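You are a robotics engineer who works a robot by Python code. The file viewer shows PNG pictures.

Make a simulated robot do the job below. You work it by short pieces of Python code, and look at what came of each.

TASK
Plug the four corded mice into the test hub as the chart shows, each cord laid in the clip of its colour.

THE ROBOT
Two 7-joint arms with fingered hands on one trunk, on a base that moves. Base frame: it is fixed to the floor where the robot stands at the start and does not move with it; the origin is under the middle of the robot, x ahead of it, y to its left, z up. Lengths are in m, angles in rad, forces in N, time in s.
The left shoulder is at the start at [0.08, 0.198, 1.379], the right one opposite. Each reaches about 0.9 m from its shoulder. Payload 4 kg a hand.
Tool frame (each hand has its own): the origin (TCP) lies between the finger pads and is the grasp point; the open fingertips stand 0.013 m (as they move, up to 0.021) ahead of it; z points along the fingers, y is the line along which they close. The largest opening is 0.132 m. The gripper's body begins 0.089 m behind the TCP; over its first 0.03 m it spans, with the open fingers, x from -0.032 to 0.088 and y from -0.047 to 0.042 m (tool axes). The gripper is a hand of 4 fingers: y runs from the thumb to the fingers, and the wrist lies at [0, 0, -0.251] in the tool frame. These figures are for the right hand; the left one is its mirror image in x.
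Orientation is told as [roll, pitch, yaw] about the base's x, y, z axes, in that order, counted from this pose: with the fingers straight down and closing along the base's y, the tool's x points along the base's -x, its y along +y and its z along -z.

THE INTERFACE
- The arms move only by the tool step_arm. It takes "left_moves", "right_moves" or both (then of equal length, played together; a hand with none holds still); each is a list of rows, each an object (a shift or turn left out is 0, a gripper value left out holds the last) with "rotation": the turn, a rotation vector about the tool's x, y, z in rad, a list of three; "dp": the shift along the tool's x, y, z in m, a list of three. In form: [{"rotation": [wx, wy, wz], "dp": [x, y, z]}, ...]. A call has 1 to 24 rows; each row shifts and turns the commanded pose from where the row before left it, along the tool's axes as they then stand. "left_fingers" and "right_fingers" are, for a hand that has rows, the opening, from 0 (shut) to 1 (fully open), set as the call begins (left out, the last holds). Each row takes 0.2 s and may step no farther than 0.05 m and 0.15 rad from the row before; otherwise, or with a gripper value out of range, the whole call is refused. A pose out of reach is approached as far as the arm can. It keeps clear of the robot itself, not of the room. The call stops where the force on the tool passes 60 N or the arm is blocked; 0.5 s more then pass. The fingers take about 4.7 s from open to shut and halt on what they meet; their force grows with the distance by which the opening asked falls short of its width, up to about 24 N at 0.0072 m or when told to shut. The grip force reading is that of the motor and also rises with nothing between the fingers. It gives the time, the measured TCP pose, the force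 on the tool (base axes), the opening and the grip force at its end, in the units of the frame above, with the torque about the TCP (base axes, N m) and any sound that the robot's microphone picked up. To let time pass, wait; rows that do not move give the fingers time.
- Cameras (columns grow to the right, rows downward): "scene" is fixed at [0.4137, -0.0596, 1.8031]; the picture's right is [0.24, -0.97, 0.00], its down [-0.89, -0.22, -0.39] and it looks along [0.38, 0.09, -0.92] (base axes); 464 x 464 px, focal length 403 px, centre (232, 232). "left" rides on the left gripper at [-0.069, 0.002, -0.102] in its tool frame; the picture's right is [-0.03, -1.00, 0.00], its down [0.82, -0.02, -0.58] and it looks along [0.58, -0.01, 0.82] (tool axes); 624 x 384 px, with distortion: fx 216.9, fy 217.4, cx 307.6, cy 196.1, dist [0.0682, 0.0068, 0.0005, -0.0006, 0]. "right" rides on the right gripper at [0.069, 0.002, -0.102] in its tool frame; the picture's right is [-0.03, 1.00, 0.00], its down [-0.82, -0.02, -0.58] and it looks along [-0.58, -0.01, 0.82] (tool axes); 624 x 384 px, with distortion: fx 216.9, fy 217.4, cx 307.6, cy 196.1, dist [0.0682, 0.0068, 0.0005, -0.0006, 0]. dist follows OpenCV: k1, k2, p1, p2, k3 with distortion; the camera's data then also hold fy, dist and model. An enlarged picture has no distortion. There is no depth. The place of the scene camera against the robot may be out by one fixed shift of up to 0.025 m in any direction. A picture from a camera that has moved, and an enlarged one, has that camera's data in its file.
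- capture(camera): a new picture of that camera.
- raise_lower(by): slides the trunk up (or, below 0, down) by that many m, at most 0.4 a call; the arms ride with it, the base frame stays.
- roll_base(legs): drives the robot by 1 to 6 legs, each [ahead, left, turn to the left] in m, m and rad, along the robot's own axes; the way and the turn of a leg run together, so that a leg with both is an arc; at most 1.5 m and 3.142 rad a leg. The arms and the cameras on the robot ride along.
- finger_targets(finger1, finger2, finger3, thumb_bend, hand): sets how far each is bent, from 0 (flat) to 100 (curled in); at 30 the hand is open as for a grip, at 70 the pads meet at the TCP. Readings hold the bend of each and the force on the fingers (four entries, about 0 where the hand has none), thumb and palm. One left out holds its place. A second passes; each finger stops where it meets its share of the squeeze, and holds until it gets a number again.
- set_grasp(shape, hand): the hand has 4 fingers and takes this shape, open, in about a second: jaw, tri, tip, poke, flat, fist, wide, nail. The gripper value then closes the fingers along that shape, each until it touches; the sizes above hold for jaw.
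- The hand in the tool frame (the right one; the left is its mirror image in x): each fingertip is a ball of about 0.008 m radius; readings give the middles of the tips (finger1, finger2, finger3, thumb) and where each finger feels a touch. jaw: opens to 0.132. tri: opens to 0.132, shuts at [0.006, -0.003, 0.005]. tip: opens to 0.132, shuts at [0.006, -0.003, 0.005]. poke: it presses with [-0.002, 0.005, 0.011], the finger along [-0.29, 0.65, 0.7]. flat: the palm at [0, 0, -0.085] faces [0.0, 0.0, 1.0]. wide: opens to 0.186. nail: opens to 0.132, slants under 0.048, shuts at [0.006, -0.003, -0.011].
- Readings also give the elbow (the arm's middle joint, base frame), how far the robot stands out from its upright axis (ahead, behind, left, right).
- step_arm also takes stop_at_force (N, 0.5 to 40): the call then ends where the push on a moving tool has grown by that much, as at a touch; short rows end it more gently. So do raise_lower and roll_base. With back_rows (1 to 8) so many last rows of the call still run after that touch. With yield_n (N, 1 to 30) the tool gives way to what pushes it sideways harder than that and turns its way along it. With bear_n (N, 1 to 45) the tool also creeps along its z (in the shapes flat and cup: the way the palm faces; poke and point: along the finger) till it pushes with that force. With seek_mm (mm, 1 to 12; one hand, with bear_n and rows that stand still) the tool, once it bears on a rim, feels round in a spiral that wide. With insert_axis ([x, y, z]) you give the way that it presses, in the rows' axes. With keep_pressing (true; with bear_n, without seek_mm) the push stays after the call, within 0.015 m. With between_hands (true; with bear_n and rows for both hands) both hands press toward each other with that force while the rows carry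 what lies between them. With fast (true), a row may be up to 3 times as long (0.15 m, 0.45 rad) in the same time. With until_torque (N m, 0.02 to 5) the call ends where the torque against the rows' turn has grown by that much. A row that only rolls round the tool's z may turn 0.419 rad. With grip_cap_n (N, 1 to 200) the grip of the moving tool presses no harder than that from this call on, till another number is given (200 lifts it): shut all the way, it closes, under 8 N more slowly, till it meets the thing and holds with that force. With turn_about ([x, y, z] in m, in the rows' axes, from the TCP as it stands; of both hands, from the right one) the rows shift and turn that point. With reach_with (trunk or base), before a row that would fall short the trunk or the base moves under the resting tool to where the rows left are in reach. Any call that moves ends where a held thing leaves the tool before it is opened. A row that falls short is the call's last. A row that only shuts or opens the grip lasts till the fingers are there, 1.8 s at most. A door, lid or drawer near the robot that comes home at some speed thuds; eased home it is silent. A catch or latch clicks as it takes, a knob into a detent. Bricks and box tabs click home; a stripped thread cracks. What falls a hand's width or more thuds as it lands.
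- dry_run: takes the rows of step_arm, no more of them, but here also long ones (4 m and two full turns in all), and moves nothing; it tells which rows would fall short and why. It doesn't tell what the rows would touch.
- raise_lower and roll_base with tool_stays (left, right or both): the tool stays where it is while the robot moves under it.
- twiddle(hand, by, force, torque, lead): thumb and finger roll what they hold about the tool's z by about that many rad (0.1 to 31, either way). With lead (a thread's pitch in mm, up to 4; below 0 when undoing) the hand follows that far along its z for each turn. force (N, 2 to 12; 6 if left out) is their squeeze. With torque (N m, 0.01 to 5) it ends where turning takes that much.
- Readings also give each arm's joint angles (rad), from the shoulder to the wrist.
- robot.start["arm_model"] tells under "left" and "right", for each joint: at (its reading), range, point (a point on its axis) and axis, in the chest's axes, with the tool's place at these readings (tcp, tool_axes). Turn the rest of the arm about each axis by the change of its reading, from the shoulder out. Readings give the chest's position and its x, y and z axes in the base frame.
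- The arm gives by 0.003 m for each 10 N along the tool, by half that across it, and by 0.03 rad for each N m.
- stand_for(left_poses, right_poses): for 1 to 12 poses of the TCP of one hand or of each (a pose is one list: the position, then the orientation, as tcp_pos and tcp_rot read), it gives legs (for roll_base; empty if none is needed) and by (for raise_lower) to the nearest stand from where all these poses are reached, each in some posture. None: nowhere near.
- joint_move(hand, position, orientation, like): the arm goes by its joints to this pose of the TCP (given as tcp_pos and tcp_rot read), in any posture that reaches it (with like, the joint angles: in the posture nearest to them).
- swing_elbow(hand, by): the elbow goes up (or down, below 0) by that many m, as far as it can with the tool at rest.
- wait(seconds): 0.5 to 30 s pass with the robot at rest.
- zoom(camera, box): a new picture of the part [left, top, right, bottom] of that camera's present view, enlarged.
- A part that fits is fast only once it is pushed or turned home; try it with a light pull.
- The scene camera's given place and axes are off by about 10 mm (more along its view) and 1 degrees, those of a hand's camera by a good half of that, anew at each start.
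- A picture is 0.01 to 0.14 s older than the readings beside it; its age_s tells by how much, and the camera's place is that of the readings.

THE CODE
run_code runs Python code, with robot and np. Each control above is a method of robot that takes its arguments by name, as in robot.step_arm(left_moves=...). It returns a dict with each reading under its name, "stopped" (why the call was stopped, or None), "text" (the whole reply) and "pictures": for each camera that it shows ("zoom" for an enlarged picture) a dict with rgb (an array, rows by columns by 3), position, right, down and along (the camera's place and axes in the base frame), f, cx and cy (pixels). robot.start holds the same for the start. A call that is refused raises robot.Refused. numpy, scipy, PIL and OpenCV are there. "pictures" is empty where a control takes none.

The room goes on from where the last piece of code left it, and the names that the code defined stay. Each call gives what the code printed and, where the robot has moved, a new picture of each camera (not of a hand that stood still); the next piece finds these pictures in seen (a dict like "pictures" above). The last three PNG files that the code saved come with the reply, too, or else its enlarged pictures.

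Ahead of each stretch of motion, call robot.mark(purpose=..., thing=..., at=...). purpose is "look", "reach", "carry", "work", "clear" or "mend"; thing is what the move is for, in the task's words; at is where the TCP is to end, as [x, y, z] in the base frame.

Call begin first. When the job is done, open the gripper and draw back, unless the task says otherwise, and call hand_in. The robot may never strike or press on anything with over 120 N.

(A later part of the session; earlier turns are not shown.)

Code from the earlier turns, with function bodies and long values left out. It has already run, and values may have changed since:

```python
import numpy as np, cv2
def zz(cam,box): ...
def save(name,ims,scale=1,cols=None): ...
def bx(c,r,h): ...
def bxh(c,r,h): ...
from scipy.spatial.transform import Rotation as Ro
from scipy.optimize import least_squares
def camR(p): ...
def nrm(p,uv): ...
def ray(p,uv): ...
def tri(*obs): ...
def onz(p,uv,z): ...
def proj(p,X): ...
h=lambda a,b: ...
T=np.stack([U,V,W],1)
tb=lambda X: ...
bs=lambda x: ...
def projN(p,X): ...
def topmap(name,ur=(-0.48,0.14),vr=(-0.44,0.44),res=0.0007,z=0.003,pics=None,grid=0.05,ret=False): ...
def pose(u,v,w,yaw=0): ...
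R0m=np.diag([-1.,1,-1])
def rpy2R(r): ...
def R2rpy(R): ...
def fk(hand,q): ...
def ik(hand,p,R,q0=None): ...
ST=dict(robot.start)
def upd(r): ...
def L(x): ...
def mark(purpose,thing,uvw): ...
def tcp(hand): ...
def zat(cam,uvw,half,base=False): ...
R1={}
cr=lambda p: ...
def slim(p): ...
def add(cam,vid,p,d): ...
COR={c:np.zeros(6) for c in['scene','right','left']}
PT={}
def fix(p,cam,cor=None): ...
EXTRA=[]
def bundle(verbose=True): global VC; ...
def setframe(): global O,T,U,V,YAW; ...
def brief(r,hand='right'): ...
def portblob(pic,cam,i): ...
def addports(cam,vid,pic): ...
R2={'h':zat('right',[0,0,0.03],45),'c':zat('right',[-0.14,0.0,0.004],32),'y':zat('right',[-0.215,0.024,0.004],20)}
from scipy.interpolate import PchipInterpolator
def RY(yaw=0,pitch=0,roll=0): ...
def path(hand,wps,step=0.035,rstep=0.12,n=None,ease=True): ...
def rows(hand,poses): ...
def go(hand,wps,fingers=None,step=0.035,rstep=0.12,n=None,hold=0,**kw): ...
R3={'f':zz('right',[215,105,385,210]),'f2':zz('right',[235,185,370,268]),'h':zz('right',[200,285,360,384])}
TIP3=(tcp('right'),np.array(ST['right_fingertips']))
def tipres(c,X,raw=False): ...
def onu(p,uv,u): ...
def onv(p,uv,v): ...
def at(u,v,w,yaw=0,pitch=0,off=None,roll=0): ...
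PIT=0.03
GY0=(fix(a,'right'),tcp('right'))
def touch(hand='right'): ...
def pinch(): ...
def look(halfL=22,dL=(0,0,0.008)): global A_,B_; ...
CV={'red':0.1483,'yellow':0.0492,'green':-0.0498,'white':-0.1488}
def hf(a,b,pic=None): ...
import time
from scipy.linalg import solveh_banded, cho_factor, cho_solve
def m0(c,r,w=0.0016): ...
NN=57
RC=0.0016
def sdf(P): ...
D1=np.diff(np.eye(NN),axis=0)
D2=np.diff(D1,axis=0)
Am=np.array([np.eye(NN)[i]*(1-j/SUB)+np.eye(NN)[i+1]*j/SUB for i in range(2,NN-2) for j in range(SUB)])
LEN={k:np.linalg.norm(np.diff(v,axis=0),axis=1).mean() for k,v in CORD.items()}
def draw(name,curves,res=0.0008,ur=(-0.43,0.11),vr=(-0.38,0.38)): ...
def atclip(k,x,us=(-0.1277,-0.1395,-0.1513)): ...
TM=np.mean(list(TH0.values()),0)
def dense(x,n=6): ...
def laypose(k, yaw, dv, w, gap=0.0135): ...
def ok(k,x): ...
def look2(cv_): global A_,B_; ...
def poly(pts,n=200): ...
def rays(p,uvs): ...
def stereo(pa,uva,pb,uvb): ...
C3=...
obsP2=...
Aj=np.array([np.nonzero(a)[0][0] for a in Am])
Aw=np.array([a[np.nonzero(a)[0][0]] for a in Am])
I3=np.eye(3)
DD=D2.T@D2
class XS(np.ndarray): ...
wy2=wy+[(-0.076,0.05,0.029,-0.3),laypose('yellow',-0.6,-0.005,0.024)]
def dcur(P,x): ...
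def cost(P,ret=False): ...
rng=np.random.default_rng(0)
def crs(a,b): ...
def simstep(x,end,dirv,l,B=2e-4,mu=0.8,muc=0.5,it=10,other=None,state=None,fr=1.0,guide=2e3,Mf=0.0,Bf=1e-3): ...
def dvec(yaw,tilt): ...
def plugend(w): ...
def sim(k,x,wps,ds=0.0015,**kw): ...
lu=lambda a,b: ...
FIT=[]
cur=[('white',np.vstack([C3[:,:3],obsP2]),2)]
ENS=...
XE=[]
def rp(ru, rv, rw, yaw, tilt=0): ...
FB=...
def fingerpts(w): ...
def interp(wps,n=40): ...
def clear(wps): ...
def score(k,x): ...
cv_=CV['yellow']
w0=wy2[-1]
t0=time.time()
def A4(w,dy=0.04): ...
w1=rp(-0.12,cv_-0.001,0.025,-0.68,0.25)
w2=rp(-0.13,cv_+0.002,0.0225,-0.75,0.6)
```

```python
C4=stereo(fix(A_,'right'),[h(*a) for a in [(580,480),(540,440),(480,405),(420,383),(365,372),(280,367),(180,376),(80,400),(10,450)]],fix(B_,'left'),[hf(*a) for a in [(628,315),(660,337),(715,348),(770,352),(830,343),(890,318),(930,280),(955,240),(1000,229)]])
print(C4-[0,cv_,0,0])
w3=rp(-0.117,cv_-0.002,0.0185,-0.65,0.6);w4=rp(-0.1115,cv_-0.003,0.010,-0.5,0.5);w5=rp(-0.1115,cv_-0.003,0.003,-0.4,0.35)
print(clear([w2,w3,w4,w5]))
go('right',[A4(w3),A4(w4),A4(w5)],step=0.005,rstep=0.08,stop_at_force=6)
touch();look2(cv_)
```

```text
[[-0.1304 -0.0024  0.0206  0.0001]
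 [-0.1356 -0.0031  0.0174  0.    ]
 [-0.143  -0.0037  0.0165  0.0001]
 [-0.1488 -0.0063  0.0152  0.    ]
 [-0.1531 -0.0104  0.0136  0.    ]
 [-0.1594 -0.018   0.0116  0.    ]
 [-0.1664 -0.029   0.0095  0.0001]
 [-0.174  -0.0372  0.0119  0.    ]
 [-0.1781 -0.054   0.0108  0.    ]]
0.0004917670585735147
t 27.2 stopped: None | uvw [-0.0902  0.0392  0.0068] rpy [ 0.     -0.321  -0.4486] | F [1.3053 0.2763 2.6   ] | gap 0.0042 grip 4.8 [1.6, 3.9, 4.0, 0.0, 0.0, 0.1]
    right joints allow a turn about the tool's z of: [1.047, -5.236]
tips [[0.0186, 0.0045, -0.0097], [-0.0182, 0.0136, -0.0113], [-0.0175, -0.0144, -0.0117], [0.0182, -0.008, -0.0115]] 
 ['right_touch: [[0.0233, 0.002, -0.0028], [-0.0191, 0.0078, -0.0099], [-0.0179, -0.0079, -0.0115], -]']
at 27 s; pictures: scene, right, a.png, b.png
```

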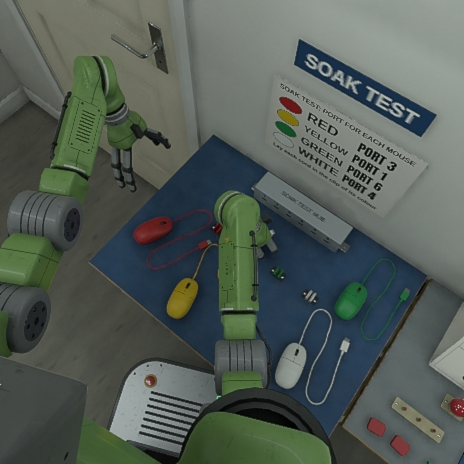

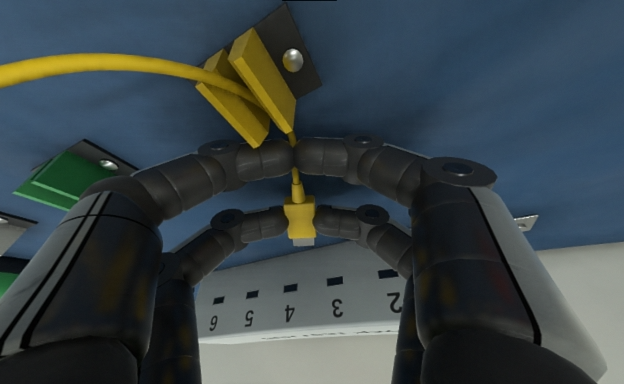

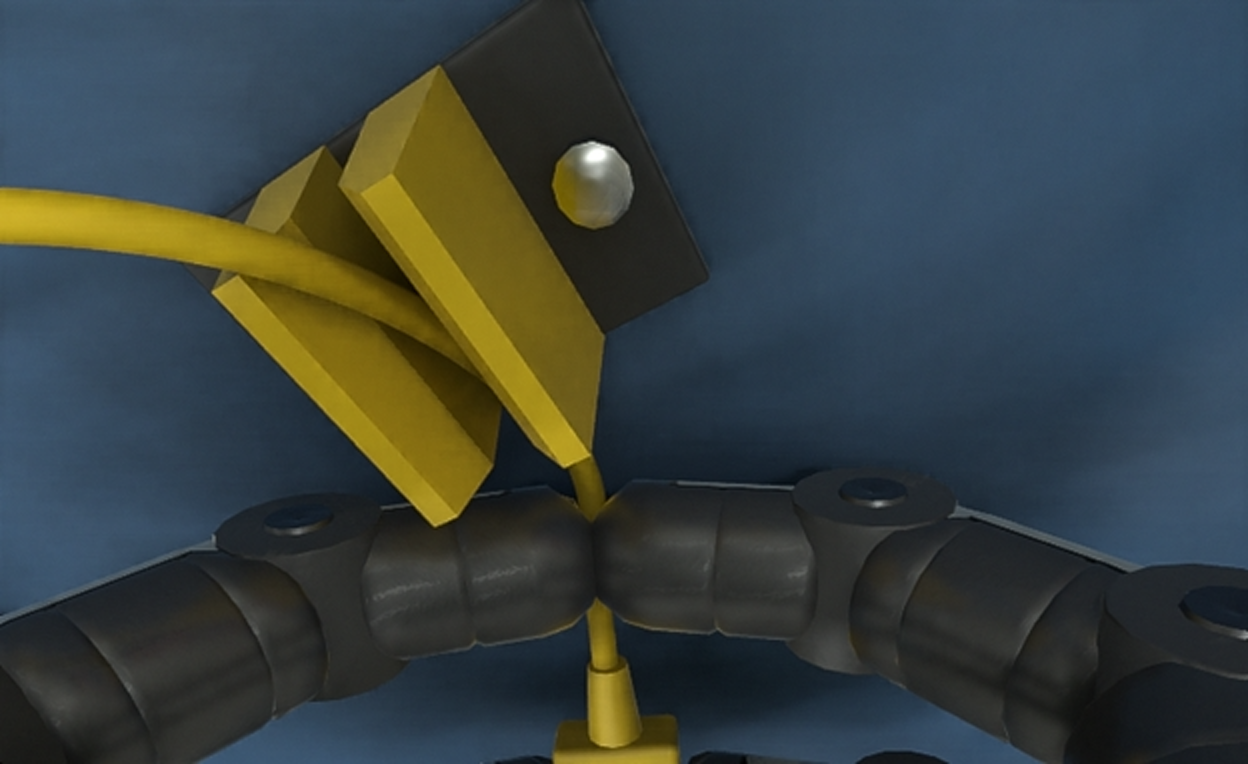

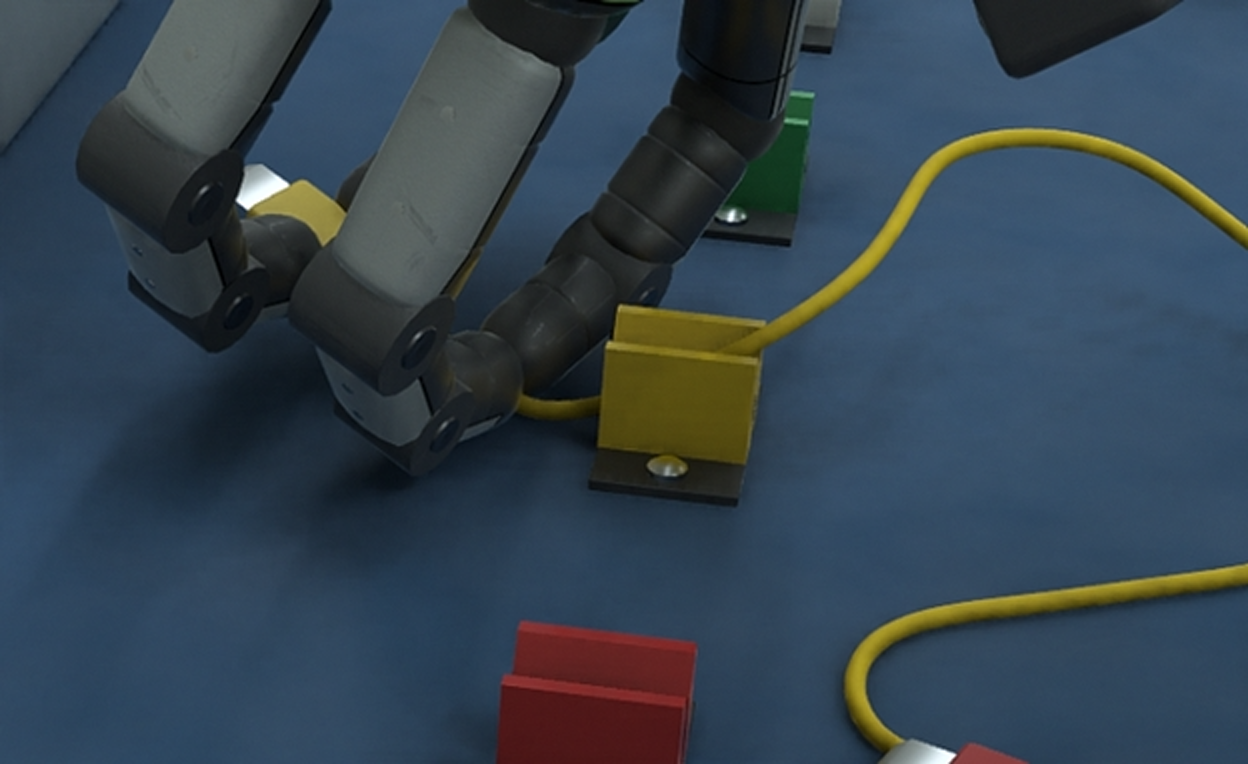

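```python
C5=stereo(fix(seen['right'],'right'),[(250,97),(225,84),(200,75),(170,68),(130,63),(90,61),(50,65),(10,74)],fix(B_,'left'),[hf(*a) for a in [(680,375),(735,349),(780,328),(830,293),(875,252),(910,200),(945,157),(1000,137),(1050,136),(1120,155),(1180,193),(1245,238)]])
print(C5-[0,cv_,0,0])
XE5=[sim('yellow',sim('yellow',x,[w0,w1,w2],**P)[-1],[w2,w3,w4,w5],**P)[-1] for P,x in zip(ENS,XE)]
print([atclip('yellow',np.array(x))[::2] for x in XE5])
end=[(-0.03,0.1,0.029,0),(-0.015,0.1,0.029,0)]
for nm,mid in [('direct',[(-0.045,0.07,0.004,0.2)]),('fwd',[(-0.036,0.035,0.004,-0.2),(-0.033,0.08,0.006,0.2)]),('right',[(-0.04,0.0,0.004,-0.5),(-0.033,0.08,0.006,0.2)])]:
    print(nm)
    for P,x in zip(ENS,XE5): print('   ',[atclip('yellow',np.array(o))[::2] for o in sim('yellow',x,[w5]+mid+end,**P)])
```

```text
[[-0.1403 -0.001   0.0131  0.    ]
 [-0.1479 -0.0025  0.0174  0.    ]
 [-0.1528 -0.0053  0.0194  0.0001]
 [-0.1573 -0.0092  0.0211  0.0002]
 [-0.1619 -0.0141  0.0238  0.0001]
 [-0.1655 -0.0192  0.0258  0.    ]
 [-0.1681 -0.0256  0.0272  0.0001]
 [-0.1702 -0.034   0.0277  0.0001]]
[[(0.4, 8.9), (-1.4, 10.4)], [(-6.3, 20.2), (-23.7, 22.9)], [(0.5, 10.6), (-1.3, 11.8)], [(0.4, 9.4), (-1.4, 11.1)], [(0.5, 6.1), (-1.1, 4.3)]]
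direct
    [[(1.3, 4.9), (-1.6, 3.4)], [(2.5, 6.9), (-1.6, 2.8)], [(2.0, 7.4), (-1.0, 3.2)]]
    [[(-53.1, 4.9), (-81.5, 1.9)], [(-58.9, 3.8), (-57.2, 1.8)], [(-57.6, 2.5), (-50.7, 1.4)]]
    [[(1.2, 6.7), (-1.5, 5.3)], [(2.8, 9.0), (-2.2, 4.1)], [(1.6, 9.4), (-1.4, 5.0)]]
    [[(1.3, 5.5), (-1.8, 3.9)], [(2.3, 8.1), (-2.0, 3.8)], [(1.6, 8.8), (-1.1, 4.5)]]
    [[(1.0, 3.4), (-1.0, 1.5)], [(1.1, 8.5), (-1.0, 5.3)], [(1.0, 9.5), (-1.2, 6.8)]]
fwd
    [[(0.5, 4.5), (-1.5, 3.1)], [(1.6, 4.5), (-1.9, 2.8)], [(2.5, 5.8), (-1.6, 2.3)], [(2.0, 6.7), (-1.0, 2.7)]]
    [[(-54.4, 6.0), (-83.0, 2.3)], [(-72.7, 2.3), (-78.9, 1.5)], [(-60.2, 3.5), (-57.6, 1.7)], [(-57.9, 2.5), (-51.0, 1.4)]]
    [[(0.4, 6.3), (-1.3, 4.9)], [(1.4, 6.1), (-1.6, 4.4)], [(2.1, 7.8), (-1.7, 3.7)], [(1.7, 8.6), (-1.4, 4.4)]]
    [[(0.4, 5.3), (-1.7, 3.9)], [(1.5, 5.3), (-2.2, 3.6)], [(2.3, 7.3), (-2.1, 3.3)], [(1.9, 8.3), (-1.4, 3.9)]]
    [[(0.4, 2.3), (-1.2, 1.3)], [(1.1, 2.3), (-1.3, 1.4)], [(1.1, 7.1), (-1.2, 4.1)], [(1.0, 8.7), (-1.3, 6.1)]]
right
    [[(-1.5, 3.5), (-1.6, 2.2)], [(1.6, 3.4), (-1.9, 1.9)], [(2.5, 5.3), (-1.6, 2.0)], [(1.9, 6.7), (-1.0, 2.6)]]
    [[(-58.5, 7.8), (-85.0, 3.4)], [(-73.6, 2.3), (-79.4, 1.5)], [(-60.6, 3.5), (-58.0, 1.7)], [(-58.2, 2.4), (-51.4, 1.4)]]
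    [[(-1.4, 4.9), (-1.4, 3.5)], [(1.5, 5.1), (-1.6, 3.3)], [(2.1, 7.0), (-1.7, 3.1)], [(1.8, 7.9), (-1.4, 3.9)]]
    [[(-1.5, 4.3), (-2.1, 2.8)], [(1.6, 4.7), (-2.1, 2.9)], [(2.4, 6.9), (-2.1, 2.9)], [(1.9, 8.0), (-1.4, 3.7)]]
    [[(-0.6, 1.7), (-0.9, 1.3)], [(1.1, 2.3), (-1.2, 1.4)], [(1.2, 7.1), (-1.2, 4.1)], [(1.0, 8.7), (-1.3, 6.0)]]
at 27 s; pictures: none, as the robot has not moved
```

```python
w6=rp(-0.098,cv_-0.004,0.003,-0.35,0.1);w7=rp(-0.082,cv_-0.004,0.003,-0.25,0.03)
go('right',[A4(w6),A4(w7)],step=0.006,rstep=0.08)
touch()
A_=zz('right',[60,0,460,246]);B_=zat('left',[-0.145,cv_,0.015],36)
save('a.png',[A_],scale=2);save('b.png',[B_['rgb'][::-1,::-1]],scale=2)
```

```text
t 28.9 stopped: None | uvw [-0.0639  0.0412  0.0015] rpy [-0.003   0.002  -0.2906] | F [-0.3142 -0.0359 -0.1   ] | gap 0.0042 grip 5.0 [0.1, 3.8, 4.0, 0.0, 0.0, 0.0]
    right joints allow a turn about the tool's z of: [1.396, -4.887]
tips [[0.0186, 0.0045, -0.0097], [-0.0182, 0.0136, -0.0113], [-0.0175, -0.0144, -0.0117], [0.0182, -0.008, -0.0115]] 
 ['right_touch: [-, [-0.0186, 0.0078, -0.0107], [-0.018, -0.0077, -0.011], -]']
at 29 s; pictures: scene, right, a.png, b.png
```

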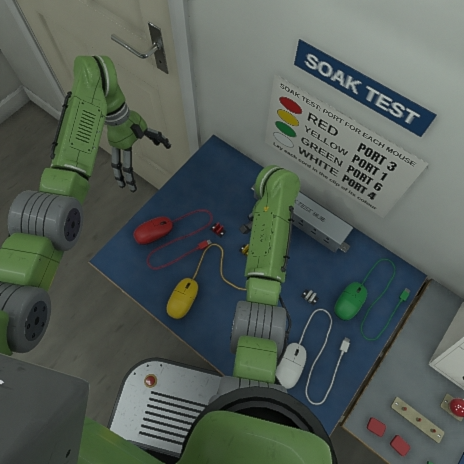

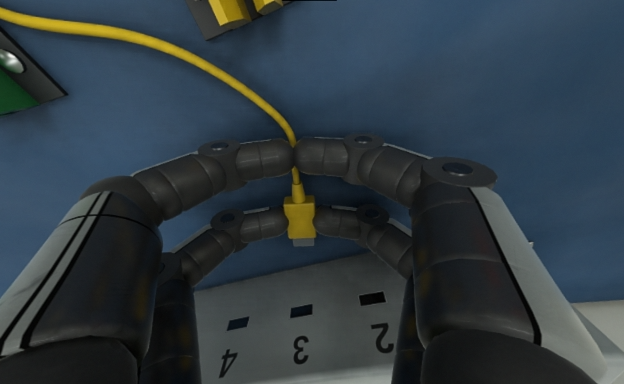

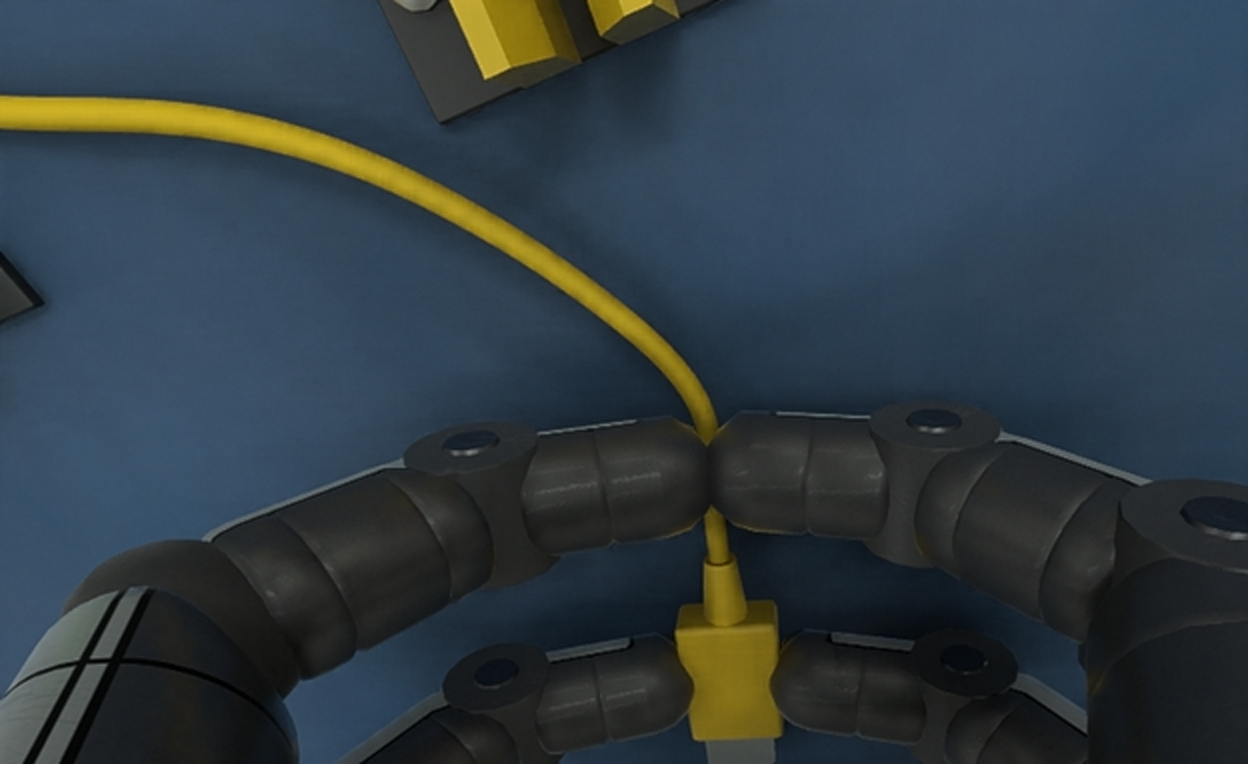

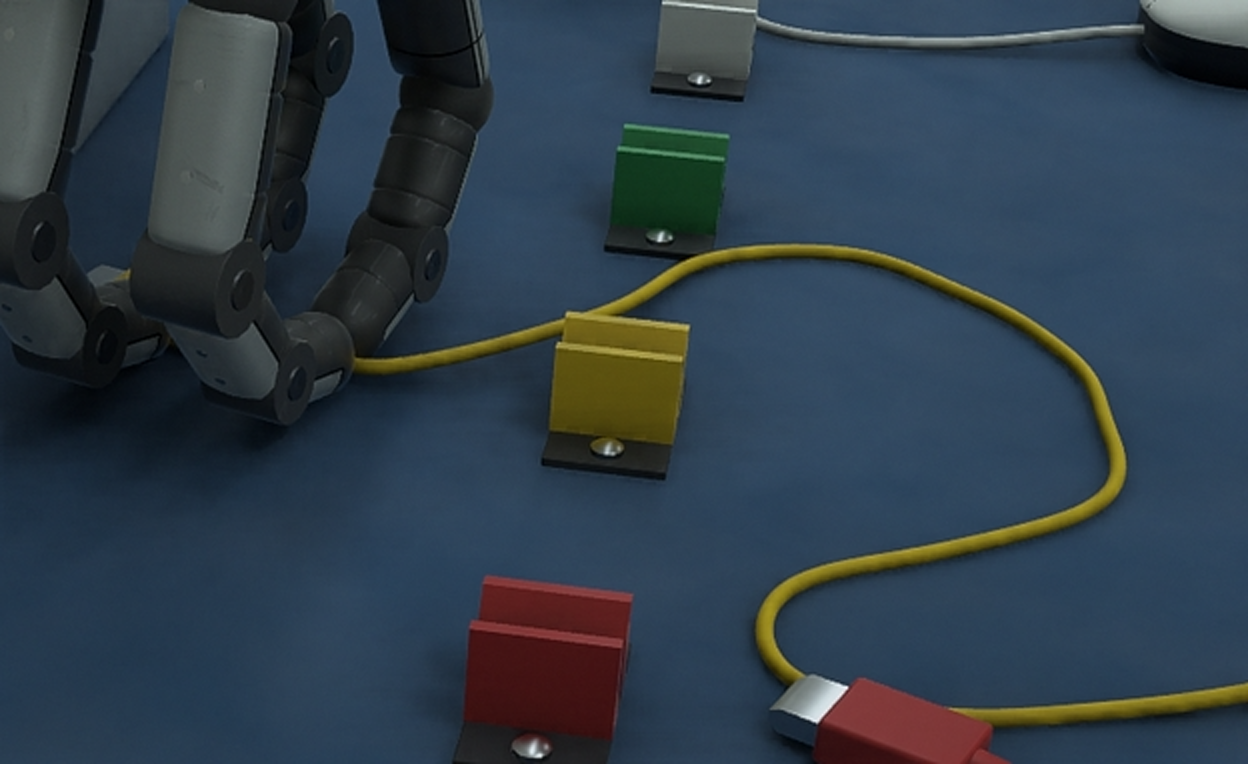

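```python
R4={'h':zz('right',[200,255,410,384])};addports('right','r4',R4['h'])
add('right','r4',A_,{'ycFR':h(441,124),'gcFL':h(44,305)})
def flat(c,X): return np.array([(X[k][2]-0.8017)/0.001 for k in X if len(k)==4 and k[1]=='c'])
EXTRA[:]=[tipres,flat]
bundle();ZT=0.7997;setframe();print(tipres(COR,None,True).mean(),VC)
for k in ['p1','p3','p6','ysL','ysR','gsL','gsR','wsL','wsR','rsL','rsR','ycNR','ycFR','ytop','gtop']: print(k,tb(PT[k]))
# plug in the hand: fit a box model to the hand camera's picture
A_=zz('right',[250,165,354,229]);B_=zz('right',[250,195,354,259]);save('a.png',[A_],scale=2);save('b.png',[B_],scale=2)
```

```text
p 2 [511.1 137.2] 12.5 0.95 | p 3 [301.4 174.5] 9.5 0.96 | p 4 [114.7 207.7] 8.5 0.97 | 
scene [-0.0176 -0.0002  0.0037  0.0108  0.0157  0.0098] sd [0.0055 0.006  0.0016 0.0056 0.0052 0.0025]
right [ 0.0041  0.0062  0.0075 -0.0016 -0.0036  0.0119] sd [0.0002 0.0002 0.0005 0.0013 0.0016 0.0022]
left [ 0.0006  0.     -0.0026  0.0041  0.0052  0.0022] sd [0.0016 0.0013 0.0013 0.0027 0.0033 0.0027]
rms 0.47786727114097866 worst [('l3', 'ycFL', np.float64(1.4)), ('r2', 'ycFR', np.float64(1.2)), ('r3', 'ycNR', np.float64(1.0)), ('l3', 'ysL', np.float64(1.0))]
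frame [ 0.8988 -0.1091  0.7997] -0.43726264336122483 port z 0.8324194226173379
0.007599666874605106 {'l3': array([ 0.    ,  0.    , -0.    ,  0.    ,  0.0001,  0.    ]), 'r0': array([ 0.0001,  0.0003, -0.0001, -0.001 ,  0.0004, -0.0002]), 'r1': array([-0.0001,  0.0001, -0.0004, -0.0003, -0.0001, -0.0008]), 'r2': array([-0.0003,  0.    ,  0.0005,  0.0002, -0.0002, -0.0001]), 'r3': array([ 0.0002, -0.0003,  0.0005,  0.0012,  0.0001,  0.001 ]), 'r4': array([-0.0002,  0.0002, -0.0009, -0.0004, -0.0003,  0.0002])}
p1 [-0.0001  0.1002  0.0326]
p3 [0.     0.02   0.0326]
p6 [-0.     -0.1002  0.0329]
ysL [-0.1402  0.0643  0.0039]
ysR [-0.1399  0.0343  0.0037]
gsL [-0.1401 -0.035   0.0043]
gsR [-0.1399 -0.0651  0.004 ]
wsL [-0.1398 -0.1342  0.0041]
wsR [-0.1396 -0.1644  0.004 ]
rsL [-0.1402  0.1638  0.0041]
rsR [-0.1401  0.1335  0.0039]
ycNR [-0.1516  0.0295  0.0011]
ycFR [-0.128   0.0295  0.002 ]
ytop [-0.2235  0.0234  0.0085]
gtop [-0.1276 -0.0418  0.0196]
at 29 s; pictures: a.png, b.png
```

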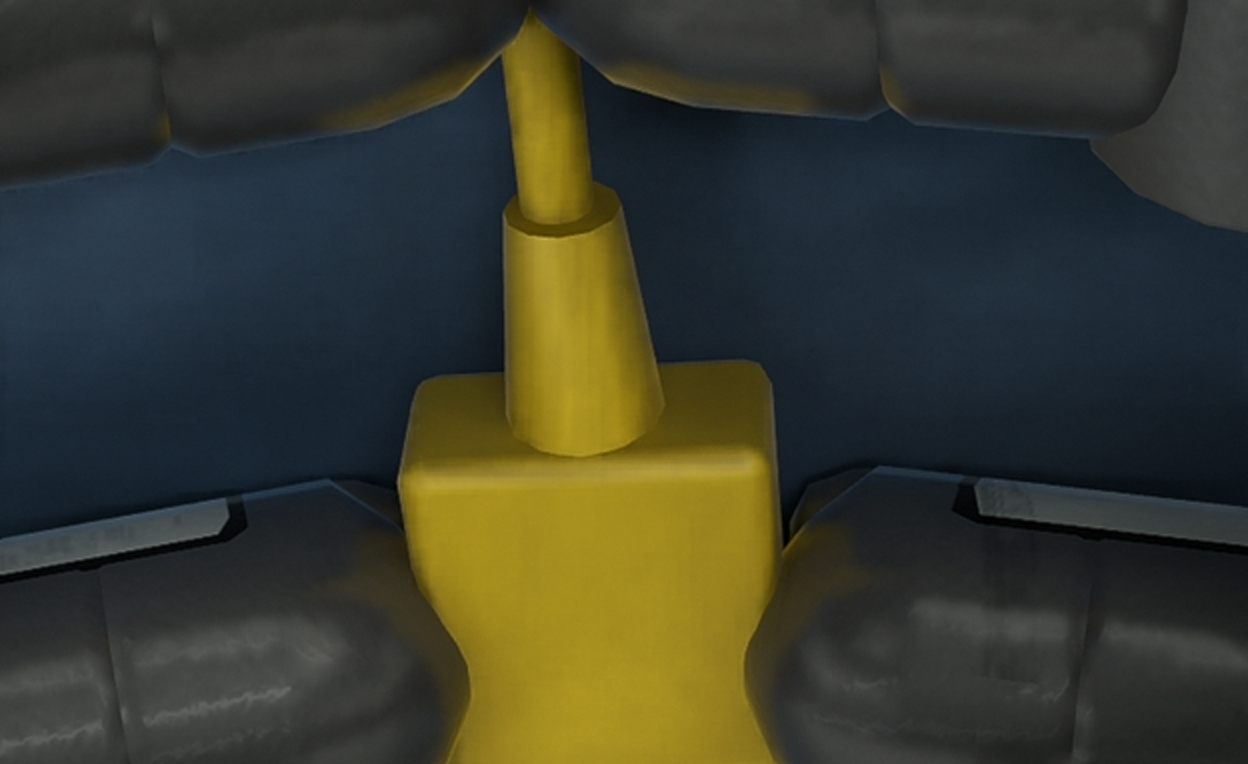

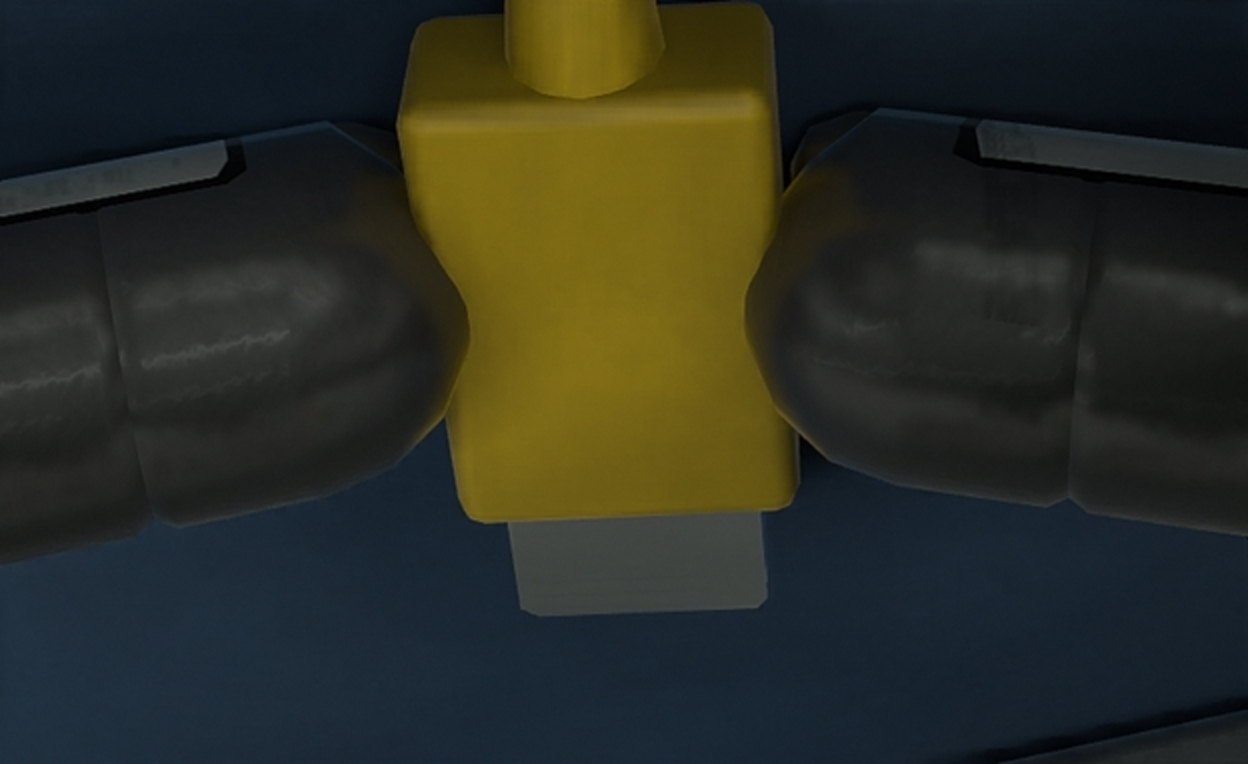

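```python
CV={'red':0.1486,'yellow':0.0493,'green':-0.05,'white':-0.1493};cv_=CV['yellow']
PW=0.0326;PV={i:0.1002-0.04008*(i-1) for i in range(1,7)}
def totool(p):
    t,R=tcp('right');q=fix(p,'right');q['position']=R.T@(q['position']-t)
    for k in('right','down','along'): q[k]=R.T@q[k]
    return q
def fitplug(pic,E,z0=-0.0085,pit0=0.029):
    q=totool(pic);r_=0.001;hx,hy,hz=0.012-r_,0.008-r_,0.00415-r_
    LN={'L':([0,-hy,hz],0,r_),'R':([0,hy,hz],0,r_),'F':([hx,0,hz],1,r_),'B':([-hx,0,-hz],1,r_),'mL':([0,-0.005,0.00225],0,r_),'mR':([0,0.005,0.00225],0,r_)}
    def pose(x): return x[:3],R0m@Ro.from_euler('xyz',x[3:]).as_matrix()
    def f(x):
        c,R=pose(x);o=[]
        for k,pts in E.items():
            a,ax,rr=LN[k];A=c+R@a
            for uv in pts:
                p,d=ray(q,h(*uv));n=np.cross(d,R[:,ax]);n/=np.linalg.norm(n);n*=np.sign(n@(R@a));o.append(((p-A)@n-rr)/0.0001)
        return np.r_[o,(x[2]-z0)/0.0005,x[3]/0.03,(x[4]+pit0)/0.04]
    s=least_squares(f,[-0.02,0,z0,0,-pit0,0],x_scale=0.001);c,R=pose(s.x)
    print('plug in hand',s.x,'res',np.abs(s.fun).max().round(1),'tip',c+R@[0.022,0,0]);return c,R
PLUG=fitplug(B_,{'L':[(399,135),(458,500)],'R':[(778,130),(799,460)],'F':[(485,523),(780,510)],'B':[(435,20),(750,3)],'mL':[(509,525),(520,600)],'mR':[(762,513),(767,585)]})
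def plugat(u,v,w,yaw=0,tilt=0):
    c,Rp=PLUG;R=T@Ro.from_euler('xyz',[0,-tilt,yaw]).as_matrix()@Rp.T;return (bs([u,v,w])-R@(c+Rp@[0.022,0,0]),R)
def plugtip():
    c,Rp=PLUG;p,R=tcp('right');return tb(p+R@(c+Rp@[0.022,0,0])),Ro.from_matrix(T.T@R@Rp).as_euler('xyz')
print(plugtip())
robot.mark(purpose='carry',thing='yellow mouse plug to port 1',at=L(plugat(-0.004,PV[1],PW)[0]))
go('right',[plugat(-0.017,0.075,0.025,-0.05),plugat(-0.005,PV[1],PW)],step=0.015,fingers=0,grip_cap_n=16)
touch();print(plugtip())
def lookport():
    global A_,B_
    B_=zz('right',[250,195,354,259]);A_=zz('right',[250,225,354,289]);save('a.png',[B_],scale=2);save('b.png',[A_],scale=2)
    save('c.png',[zat('left',plugtip()[0]-[0.02,0,0],24)['rgb'][::-1,::-1]],scale=2)
lookport()
```

```text
plug in hand [-0.0179 -0.0011 -0.0078  0.0087  0.0044  0.0323] res 1.4 tip [-0.0399 -0.0004 -0.0077]
(array([-0.0244,  0.0299,  0.0074]), array([ 0.0058,  0.0065, -0.2565]))
t 30.6 stopped: None | uvw [-0.0473  0.1018  0.0224] rpy [-0.01   -0.003  -0.0267] | F [-0.1329  0.0482  0.6   ] | gap 0.0025 grip 16.5 [0.0, 13.2, 13.7, 0.1, 0.1, 0.1]
    right joints allow a turn about the tool's z of: [1.396, -4.538]
tips [[0.0186, 0.0045, -0.0097], [-0.0172, 0.013, -0.0119], [-0.0175, -0.0144, -0.0117], [0.0182, -0.008, -0.0115]] 
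 ['right_touch: [-, [-0.0197, 0.0073, -0.0083], [-0.0169, -0.0079, -0.0088], -]']
(array([-0.0075,  0.1003,  0.0302]), array([-0.0014,  0.0017,  0.0055]))
at 31 s; pictures: scene, right, a.png, b.png, c.png
```

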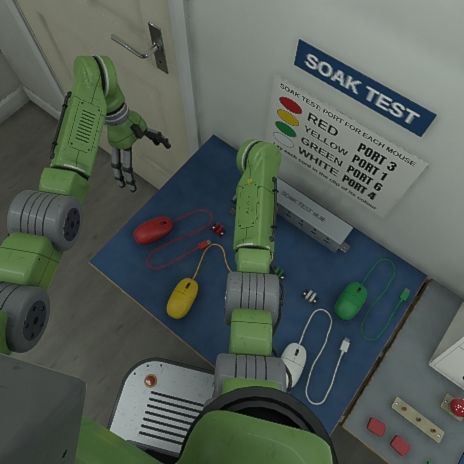

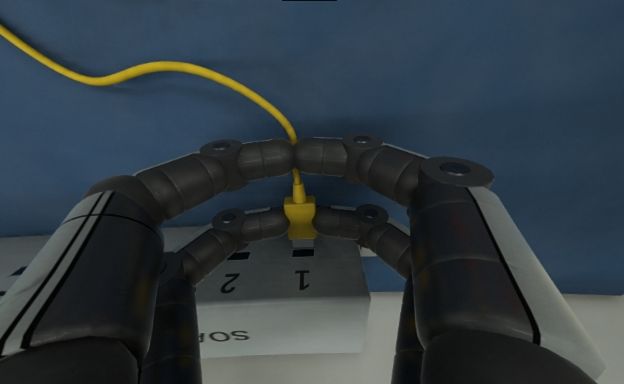

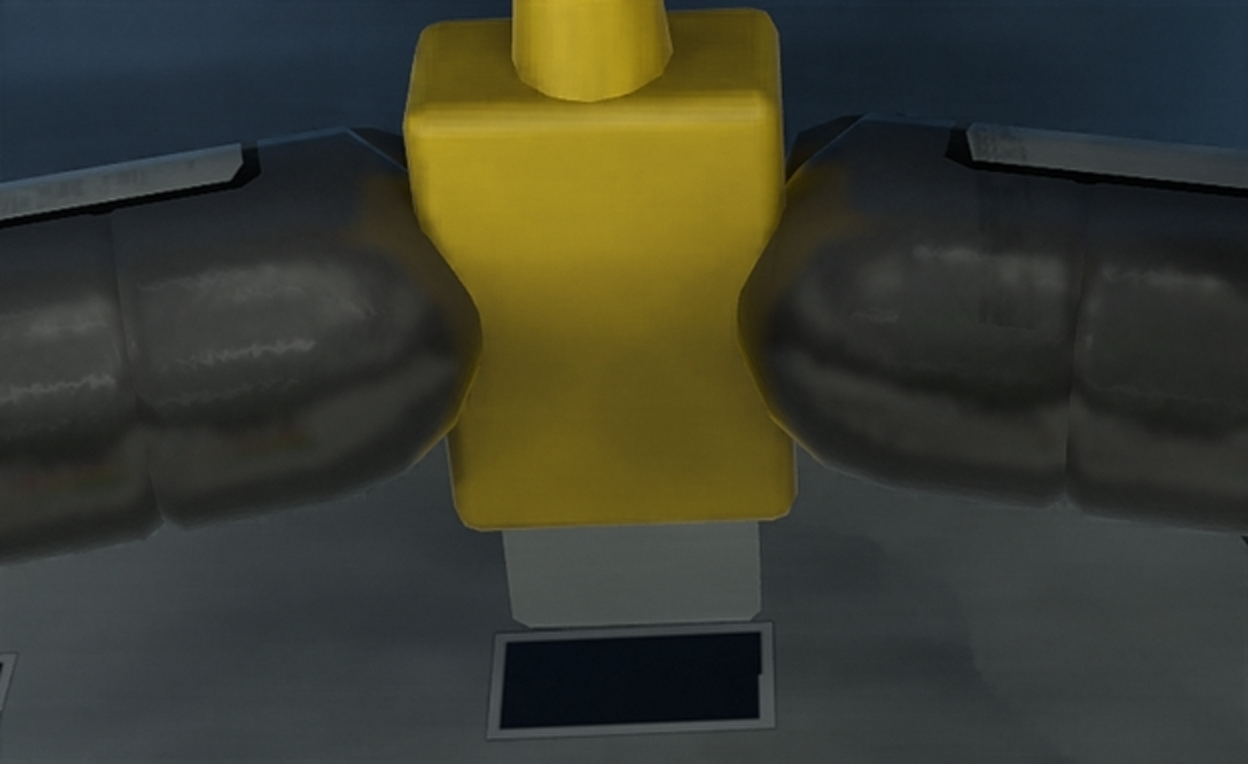

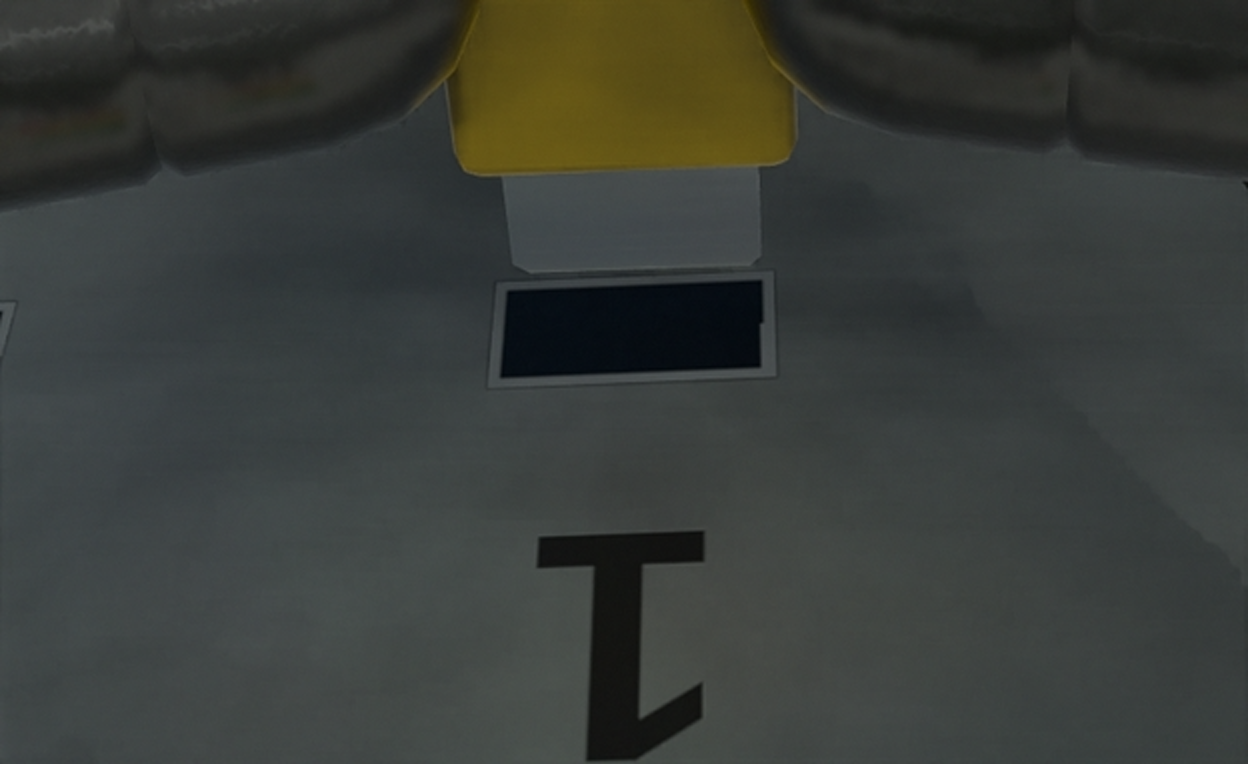

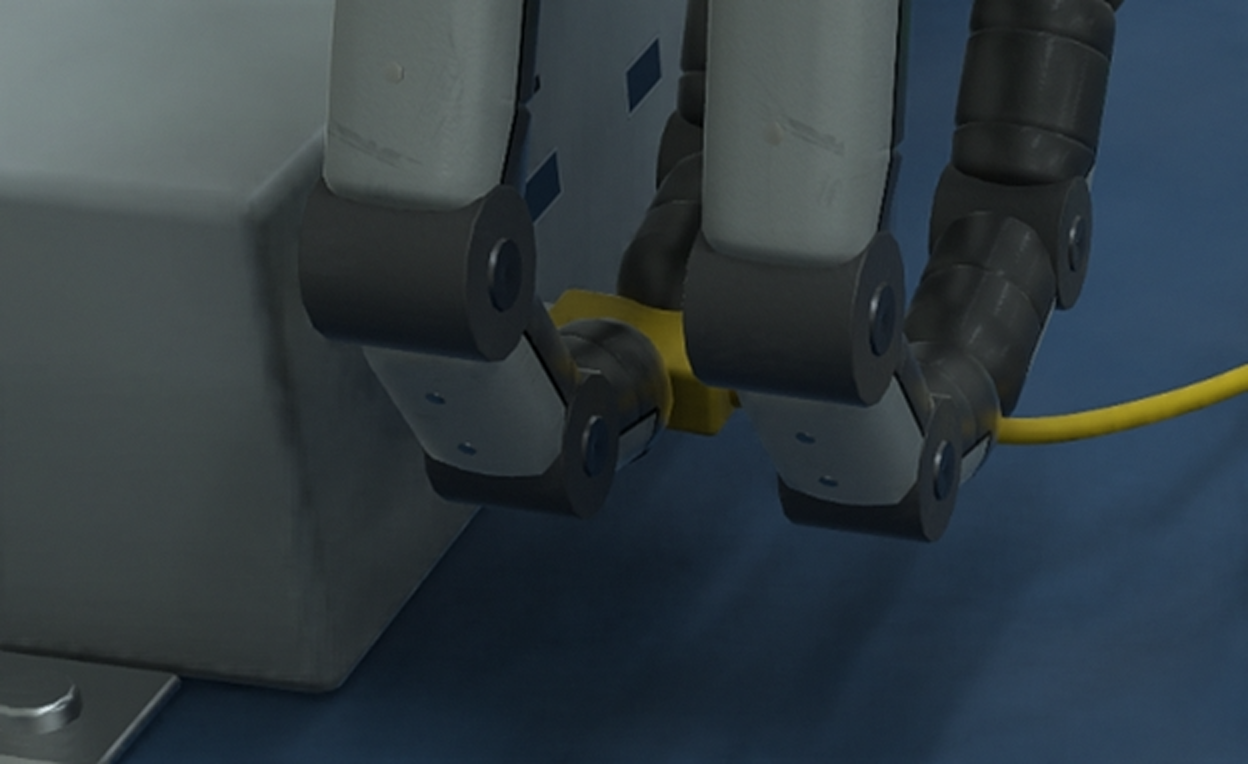

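```python
E1={'L':[(404,135),(456,505)],'R':[(783,130),(797,470)],'F':[(485,531),(775,518)],'B':[(440,24),(755,9)],'mL':[(503,533),(512,612)],'mR':[(758,522),(761,600)]}
c,R=fitplug(B_,E1)
q=fix(B_,'right')
cs=np.array([onu(q,h(*uv),0) for uv in [(505,643),(761,632),(759,717),(499,729)]]);print(cs,cs.mean(0))
PLUG=(c,R);print(plugtip())
qt=totool(B_)
for zz_ in(-0.0095,-0.0105,-0.0115): print(zz_,[onz(qt,h(*uv),zz_) for uv in [(528,628),(752,620)]])
# shell length from the earlier top views
for pic,uvs in [(R3['f'],[h(654,454),h(655,520)]),(R2['y'],[(325,222),(310,270)])]:
    q=fix(pic,'right');a=tb(onz(q,uvs[0],ZT+0.0078));b=tb(onz(q,uvs[1],ZT+0.0055));print(a,b,np.linalg.norm((a-b)[:2]))
p,R=GY0[1];print('tip at grasp, tool',R.T@(bs(b)-p))
```

```text
plug in hand [-0.0203 -0.0016 -0.0088 -0.0088 -0.036   0.0128] res 1.1 tip [-0.0423 -0.0013 -0.0096]
[[0.     0.0918 0.029 ]
 [0.     0.1052 0.0289]
 [0.     0.105  0.0345]
 [0.     0.0918 0.0346]] [0.     0.0984 0.0317]
(array([-0.005 ,  0.0994,  0.0321]), array([-0.0188, -0.0388, -0.0136]))
-0.0095 [array([-0.0429, -0.0071, -0.0095]), array([-0.0428,  0.0042, -0.0095])]
-0.0105 [array([-0.0417, -0.0069, -0.0105]), array([-0.0416,  0.0042, -0.0105])]
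-0.0115 [array([-0.0406, -0.0068, -0.0115]), array([-0.0405,  0.0042, -0.0115])]
[-0.211   0.0261  0.0078] [-0.2022  0.0281  0.0055] 0.008979272074944665
[-0.2116  0.0266  0.0078] [-0.2029  0.0295  0.0055] 0.00913615904652856
tip at grasp, tool [-0.0399  0.0016 -0.0105]
at 31 s; pictures: none, as the robot has not moved
```

```python
def setplug(tip,yaw,pit=-0.029,roll=0.0):
    global PLUG
    R=R0m@Ro.from_euler('xyz',[roll,pit,yaw]).as_matrix();PLUG=(np.array(tip)-R@[0.022,0,0],R)
setplug([-0.0417,-0.0014,-0.0091],0.013,-0.032)
print(plugtip())
robot.mark(purpose='work',thing='yellow mouse plug into port 1',at=L(plugat(0.009,0.0984,0.0322)[0]))
go('right',[plugat(-0.001,0.0984,0.0322)],step=0.002)
print(plugtip())
B_=zz('right',[270,220,338,262]);save('a.png',[B_],scale=2)
```

```text
(array([-0.0056,  0.0993,  0.0316]), array([-0.01  , -0.0349, -0.0134]))
t 31.9 stopped: None | uvw [-0.0425  0.1     0.0263] rpy [ 0.003   0.026  -0.0177] | F [ 0.3811 -0.8153  0.9   ] | gap 0.0025 grip 15.7 [0.0, 13.3, 13.5, 0.1, 0.0, 0.0]
    right joints allow a turn about the tool's z of: [1.571, -4.538]
(array([-0.0006,  0.0978,  0.0343]), array([ 0.0033, -0.006 , -0.0048]))
at 32 s; pictures: scene, right, a.png
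```

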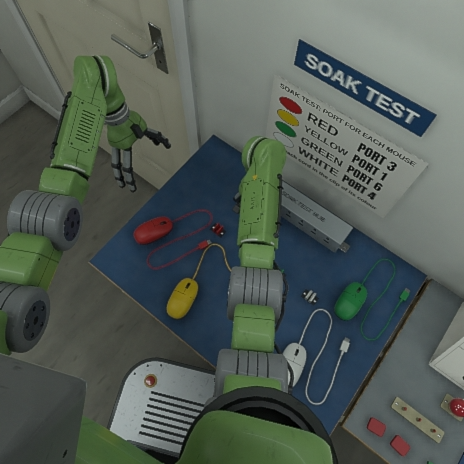

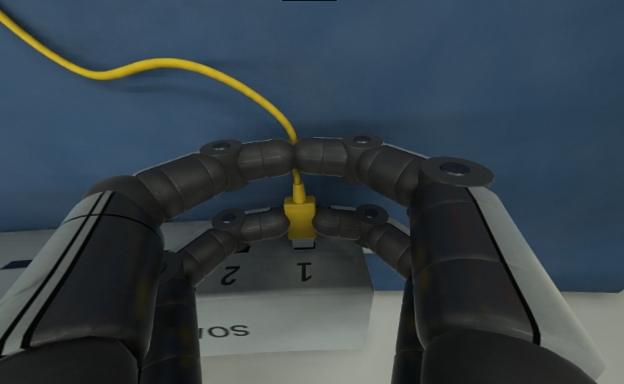

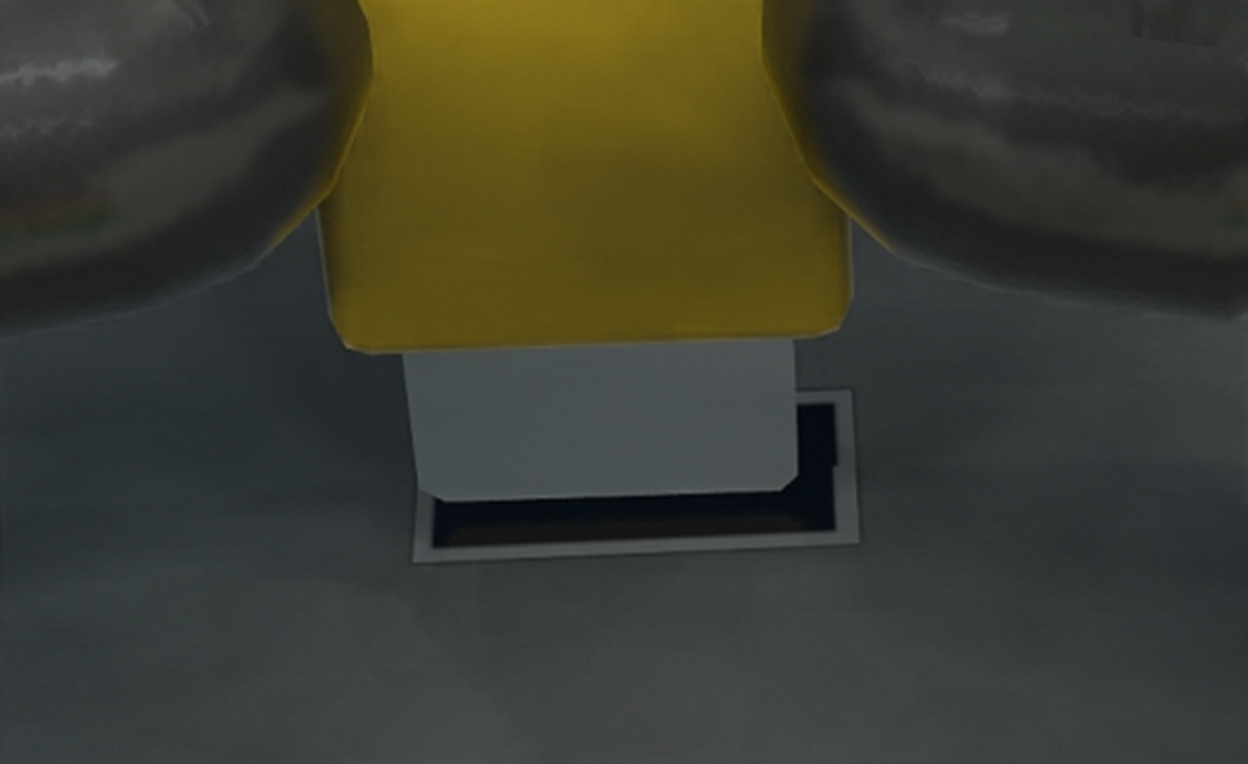

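```python
q=fix(B_,'right')
cs=np.array([onu(q,h(*uv),0) for uv in [(433,547),(835,530),(835,403)]]);print(cs)
qt=totool(B_);print([onz(qt,h(*uv),-0.0105) for uv in [(443,501),(783,490)]])
print(B_['position'],tcp('right')[1].T@(B_['position']-tcp('right')[0]), ST['right_joint angles'],ST['chest position'])
p,R,_=fk('right',ST['right_joint angles']);print(np.array(ST['chest position'])+np.array(ST['chest axes']).T@p,ST['right_tcp_pos'])
print(TIP3[0][1].T@(R3['f']['position']-TIP3[0][0]))
print(rpy2R(robot.start['right_tcp_rot']).T@(robot.start['pictures']['right']['position']-robot.start['right_tcp_pos']))
print(rpy2R([0,0.003,0]).T@(R1['h']['position']-[0.6369,-0.0582,1.0281]))
print(rpy2R([0,0.001,0]).T@(R2['h']['position']-[0.6338,-0.0571,0.9674]))
for R_,pic in[(tcp('right')[1],B_),(TIP3[0][1],R3['f']),(rpy2R([0,0.003,0]),R1['h'])]: print(R_.T@camR(pic))
```

```text
[[0.     0.0942 0.0353]
 [0.     0.1074 0.0353]
 [0.     0.1076 0.0296]]
[array([-0.0397, -0.0045, -0.0105]), array([-0.0396,  0.0065, -0.0105])]
[0.8439 0.031  0.9287] [ 0.0693  0.0028 -0.1009] [-0.136, 0.48, 0.45, 0.695, 2.491, 2.012, 1.492] [0.294, 0.1203, 1.3189]
[ 0.9023 -0.0008  0.8263] [0.9027, -0.0005, 0.826]
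[ 0.0693  0.0018 -0.1016]
[ 0.0691  0.0023 -0.101 ]
[ 0.0696  0.0032 -0.1004]
[ 0.0685  0.0024 -0.1031]
[[-0.0238 -0.8157 -0.578 ]
 [ 0.9997 -0.0195 -0.0136]
 [-0.0002 -0.5782  0.8159]]
[[-0.0216 -0.8154 -0.5785]
 [ 0.9998 -0.0167 -0.0138]
 [ 0.0016 -0.5786  0.8156]]
[[-0.0282 -0.8157 -0.5778]
 [ 0.9996 -0.0233 -0.0158]
 [-0.0006 -0.5781  0.816 ]]
at 32 s; pictures: none, as the robot has not moved
```

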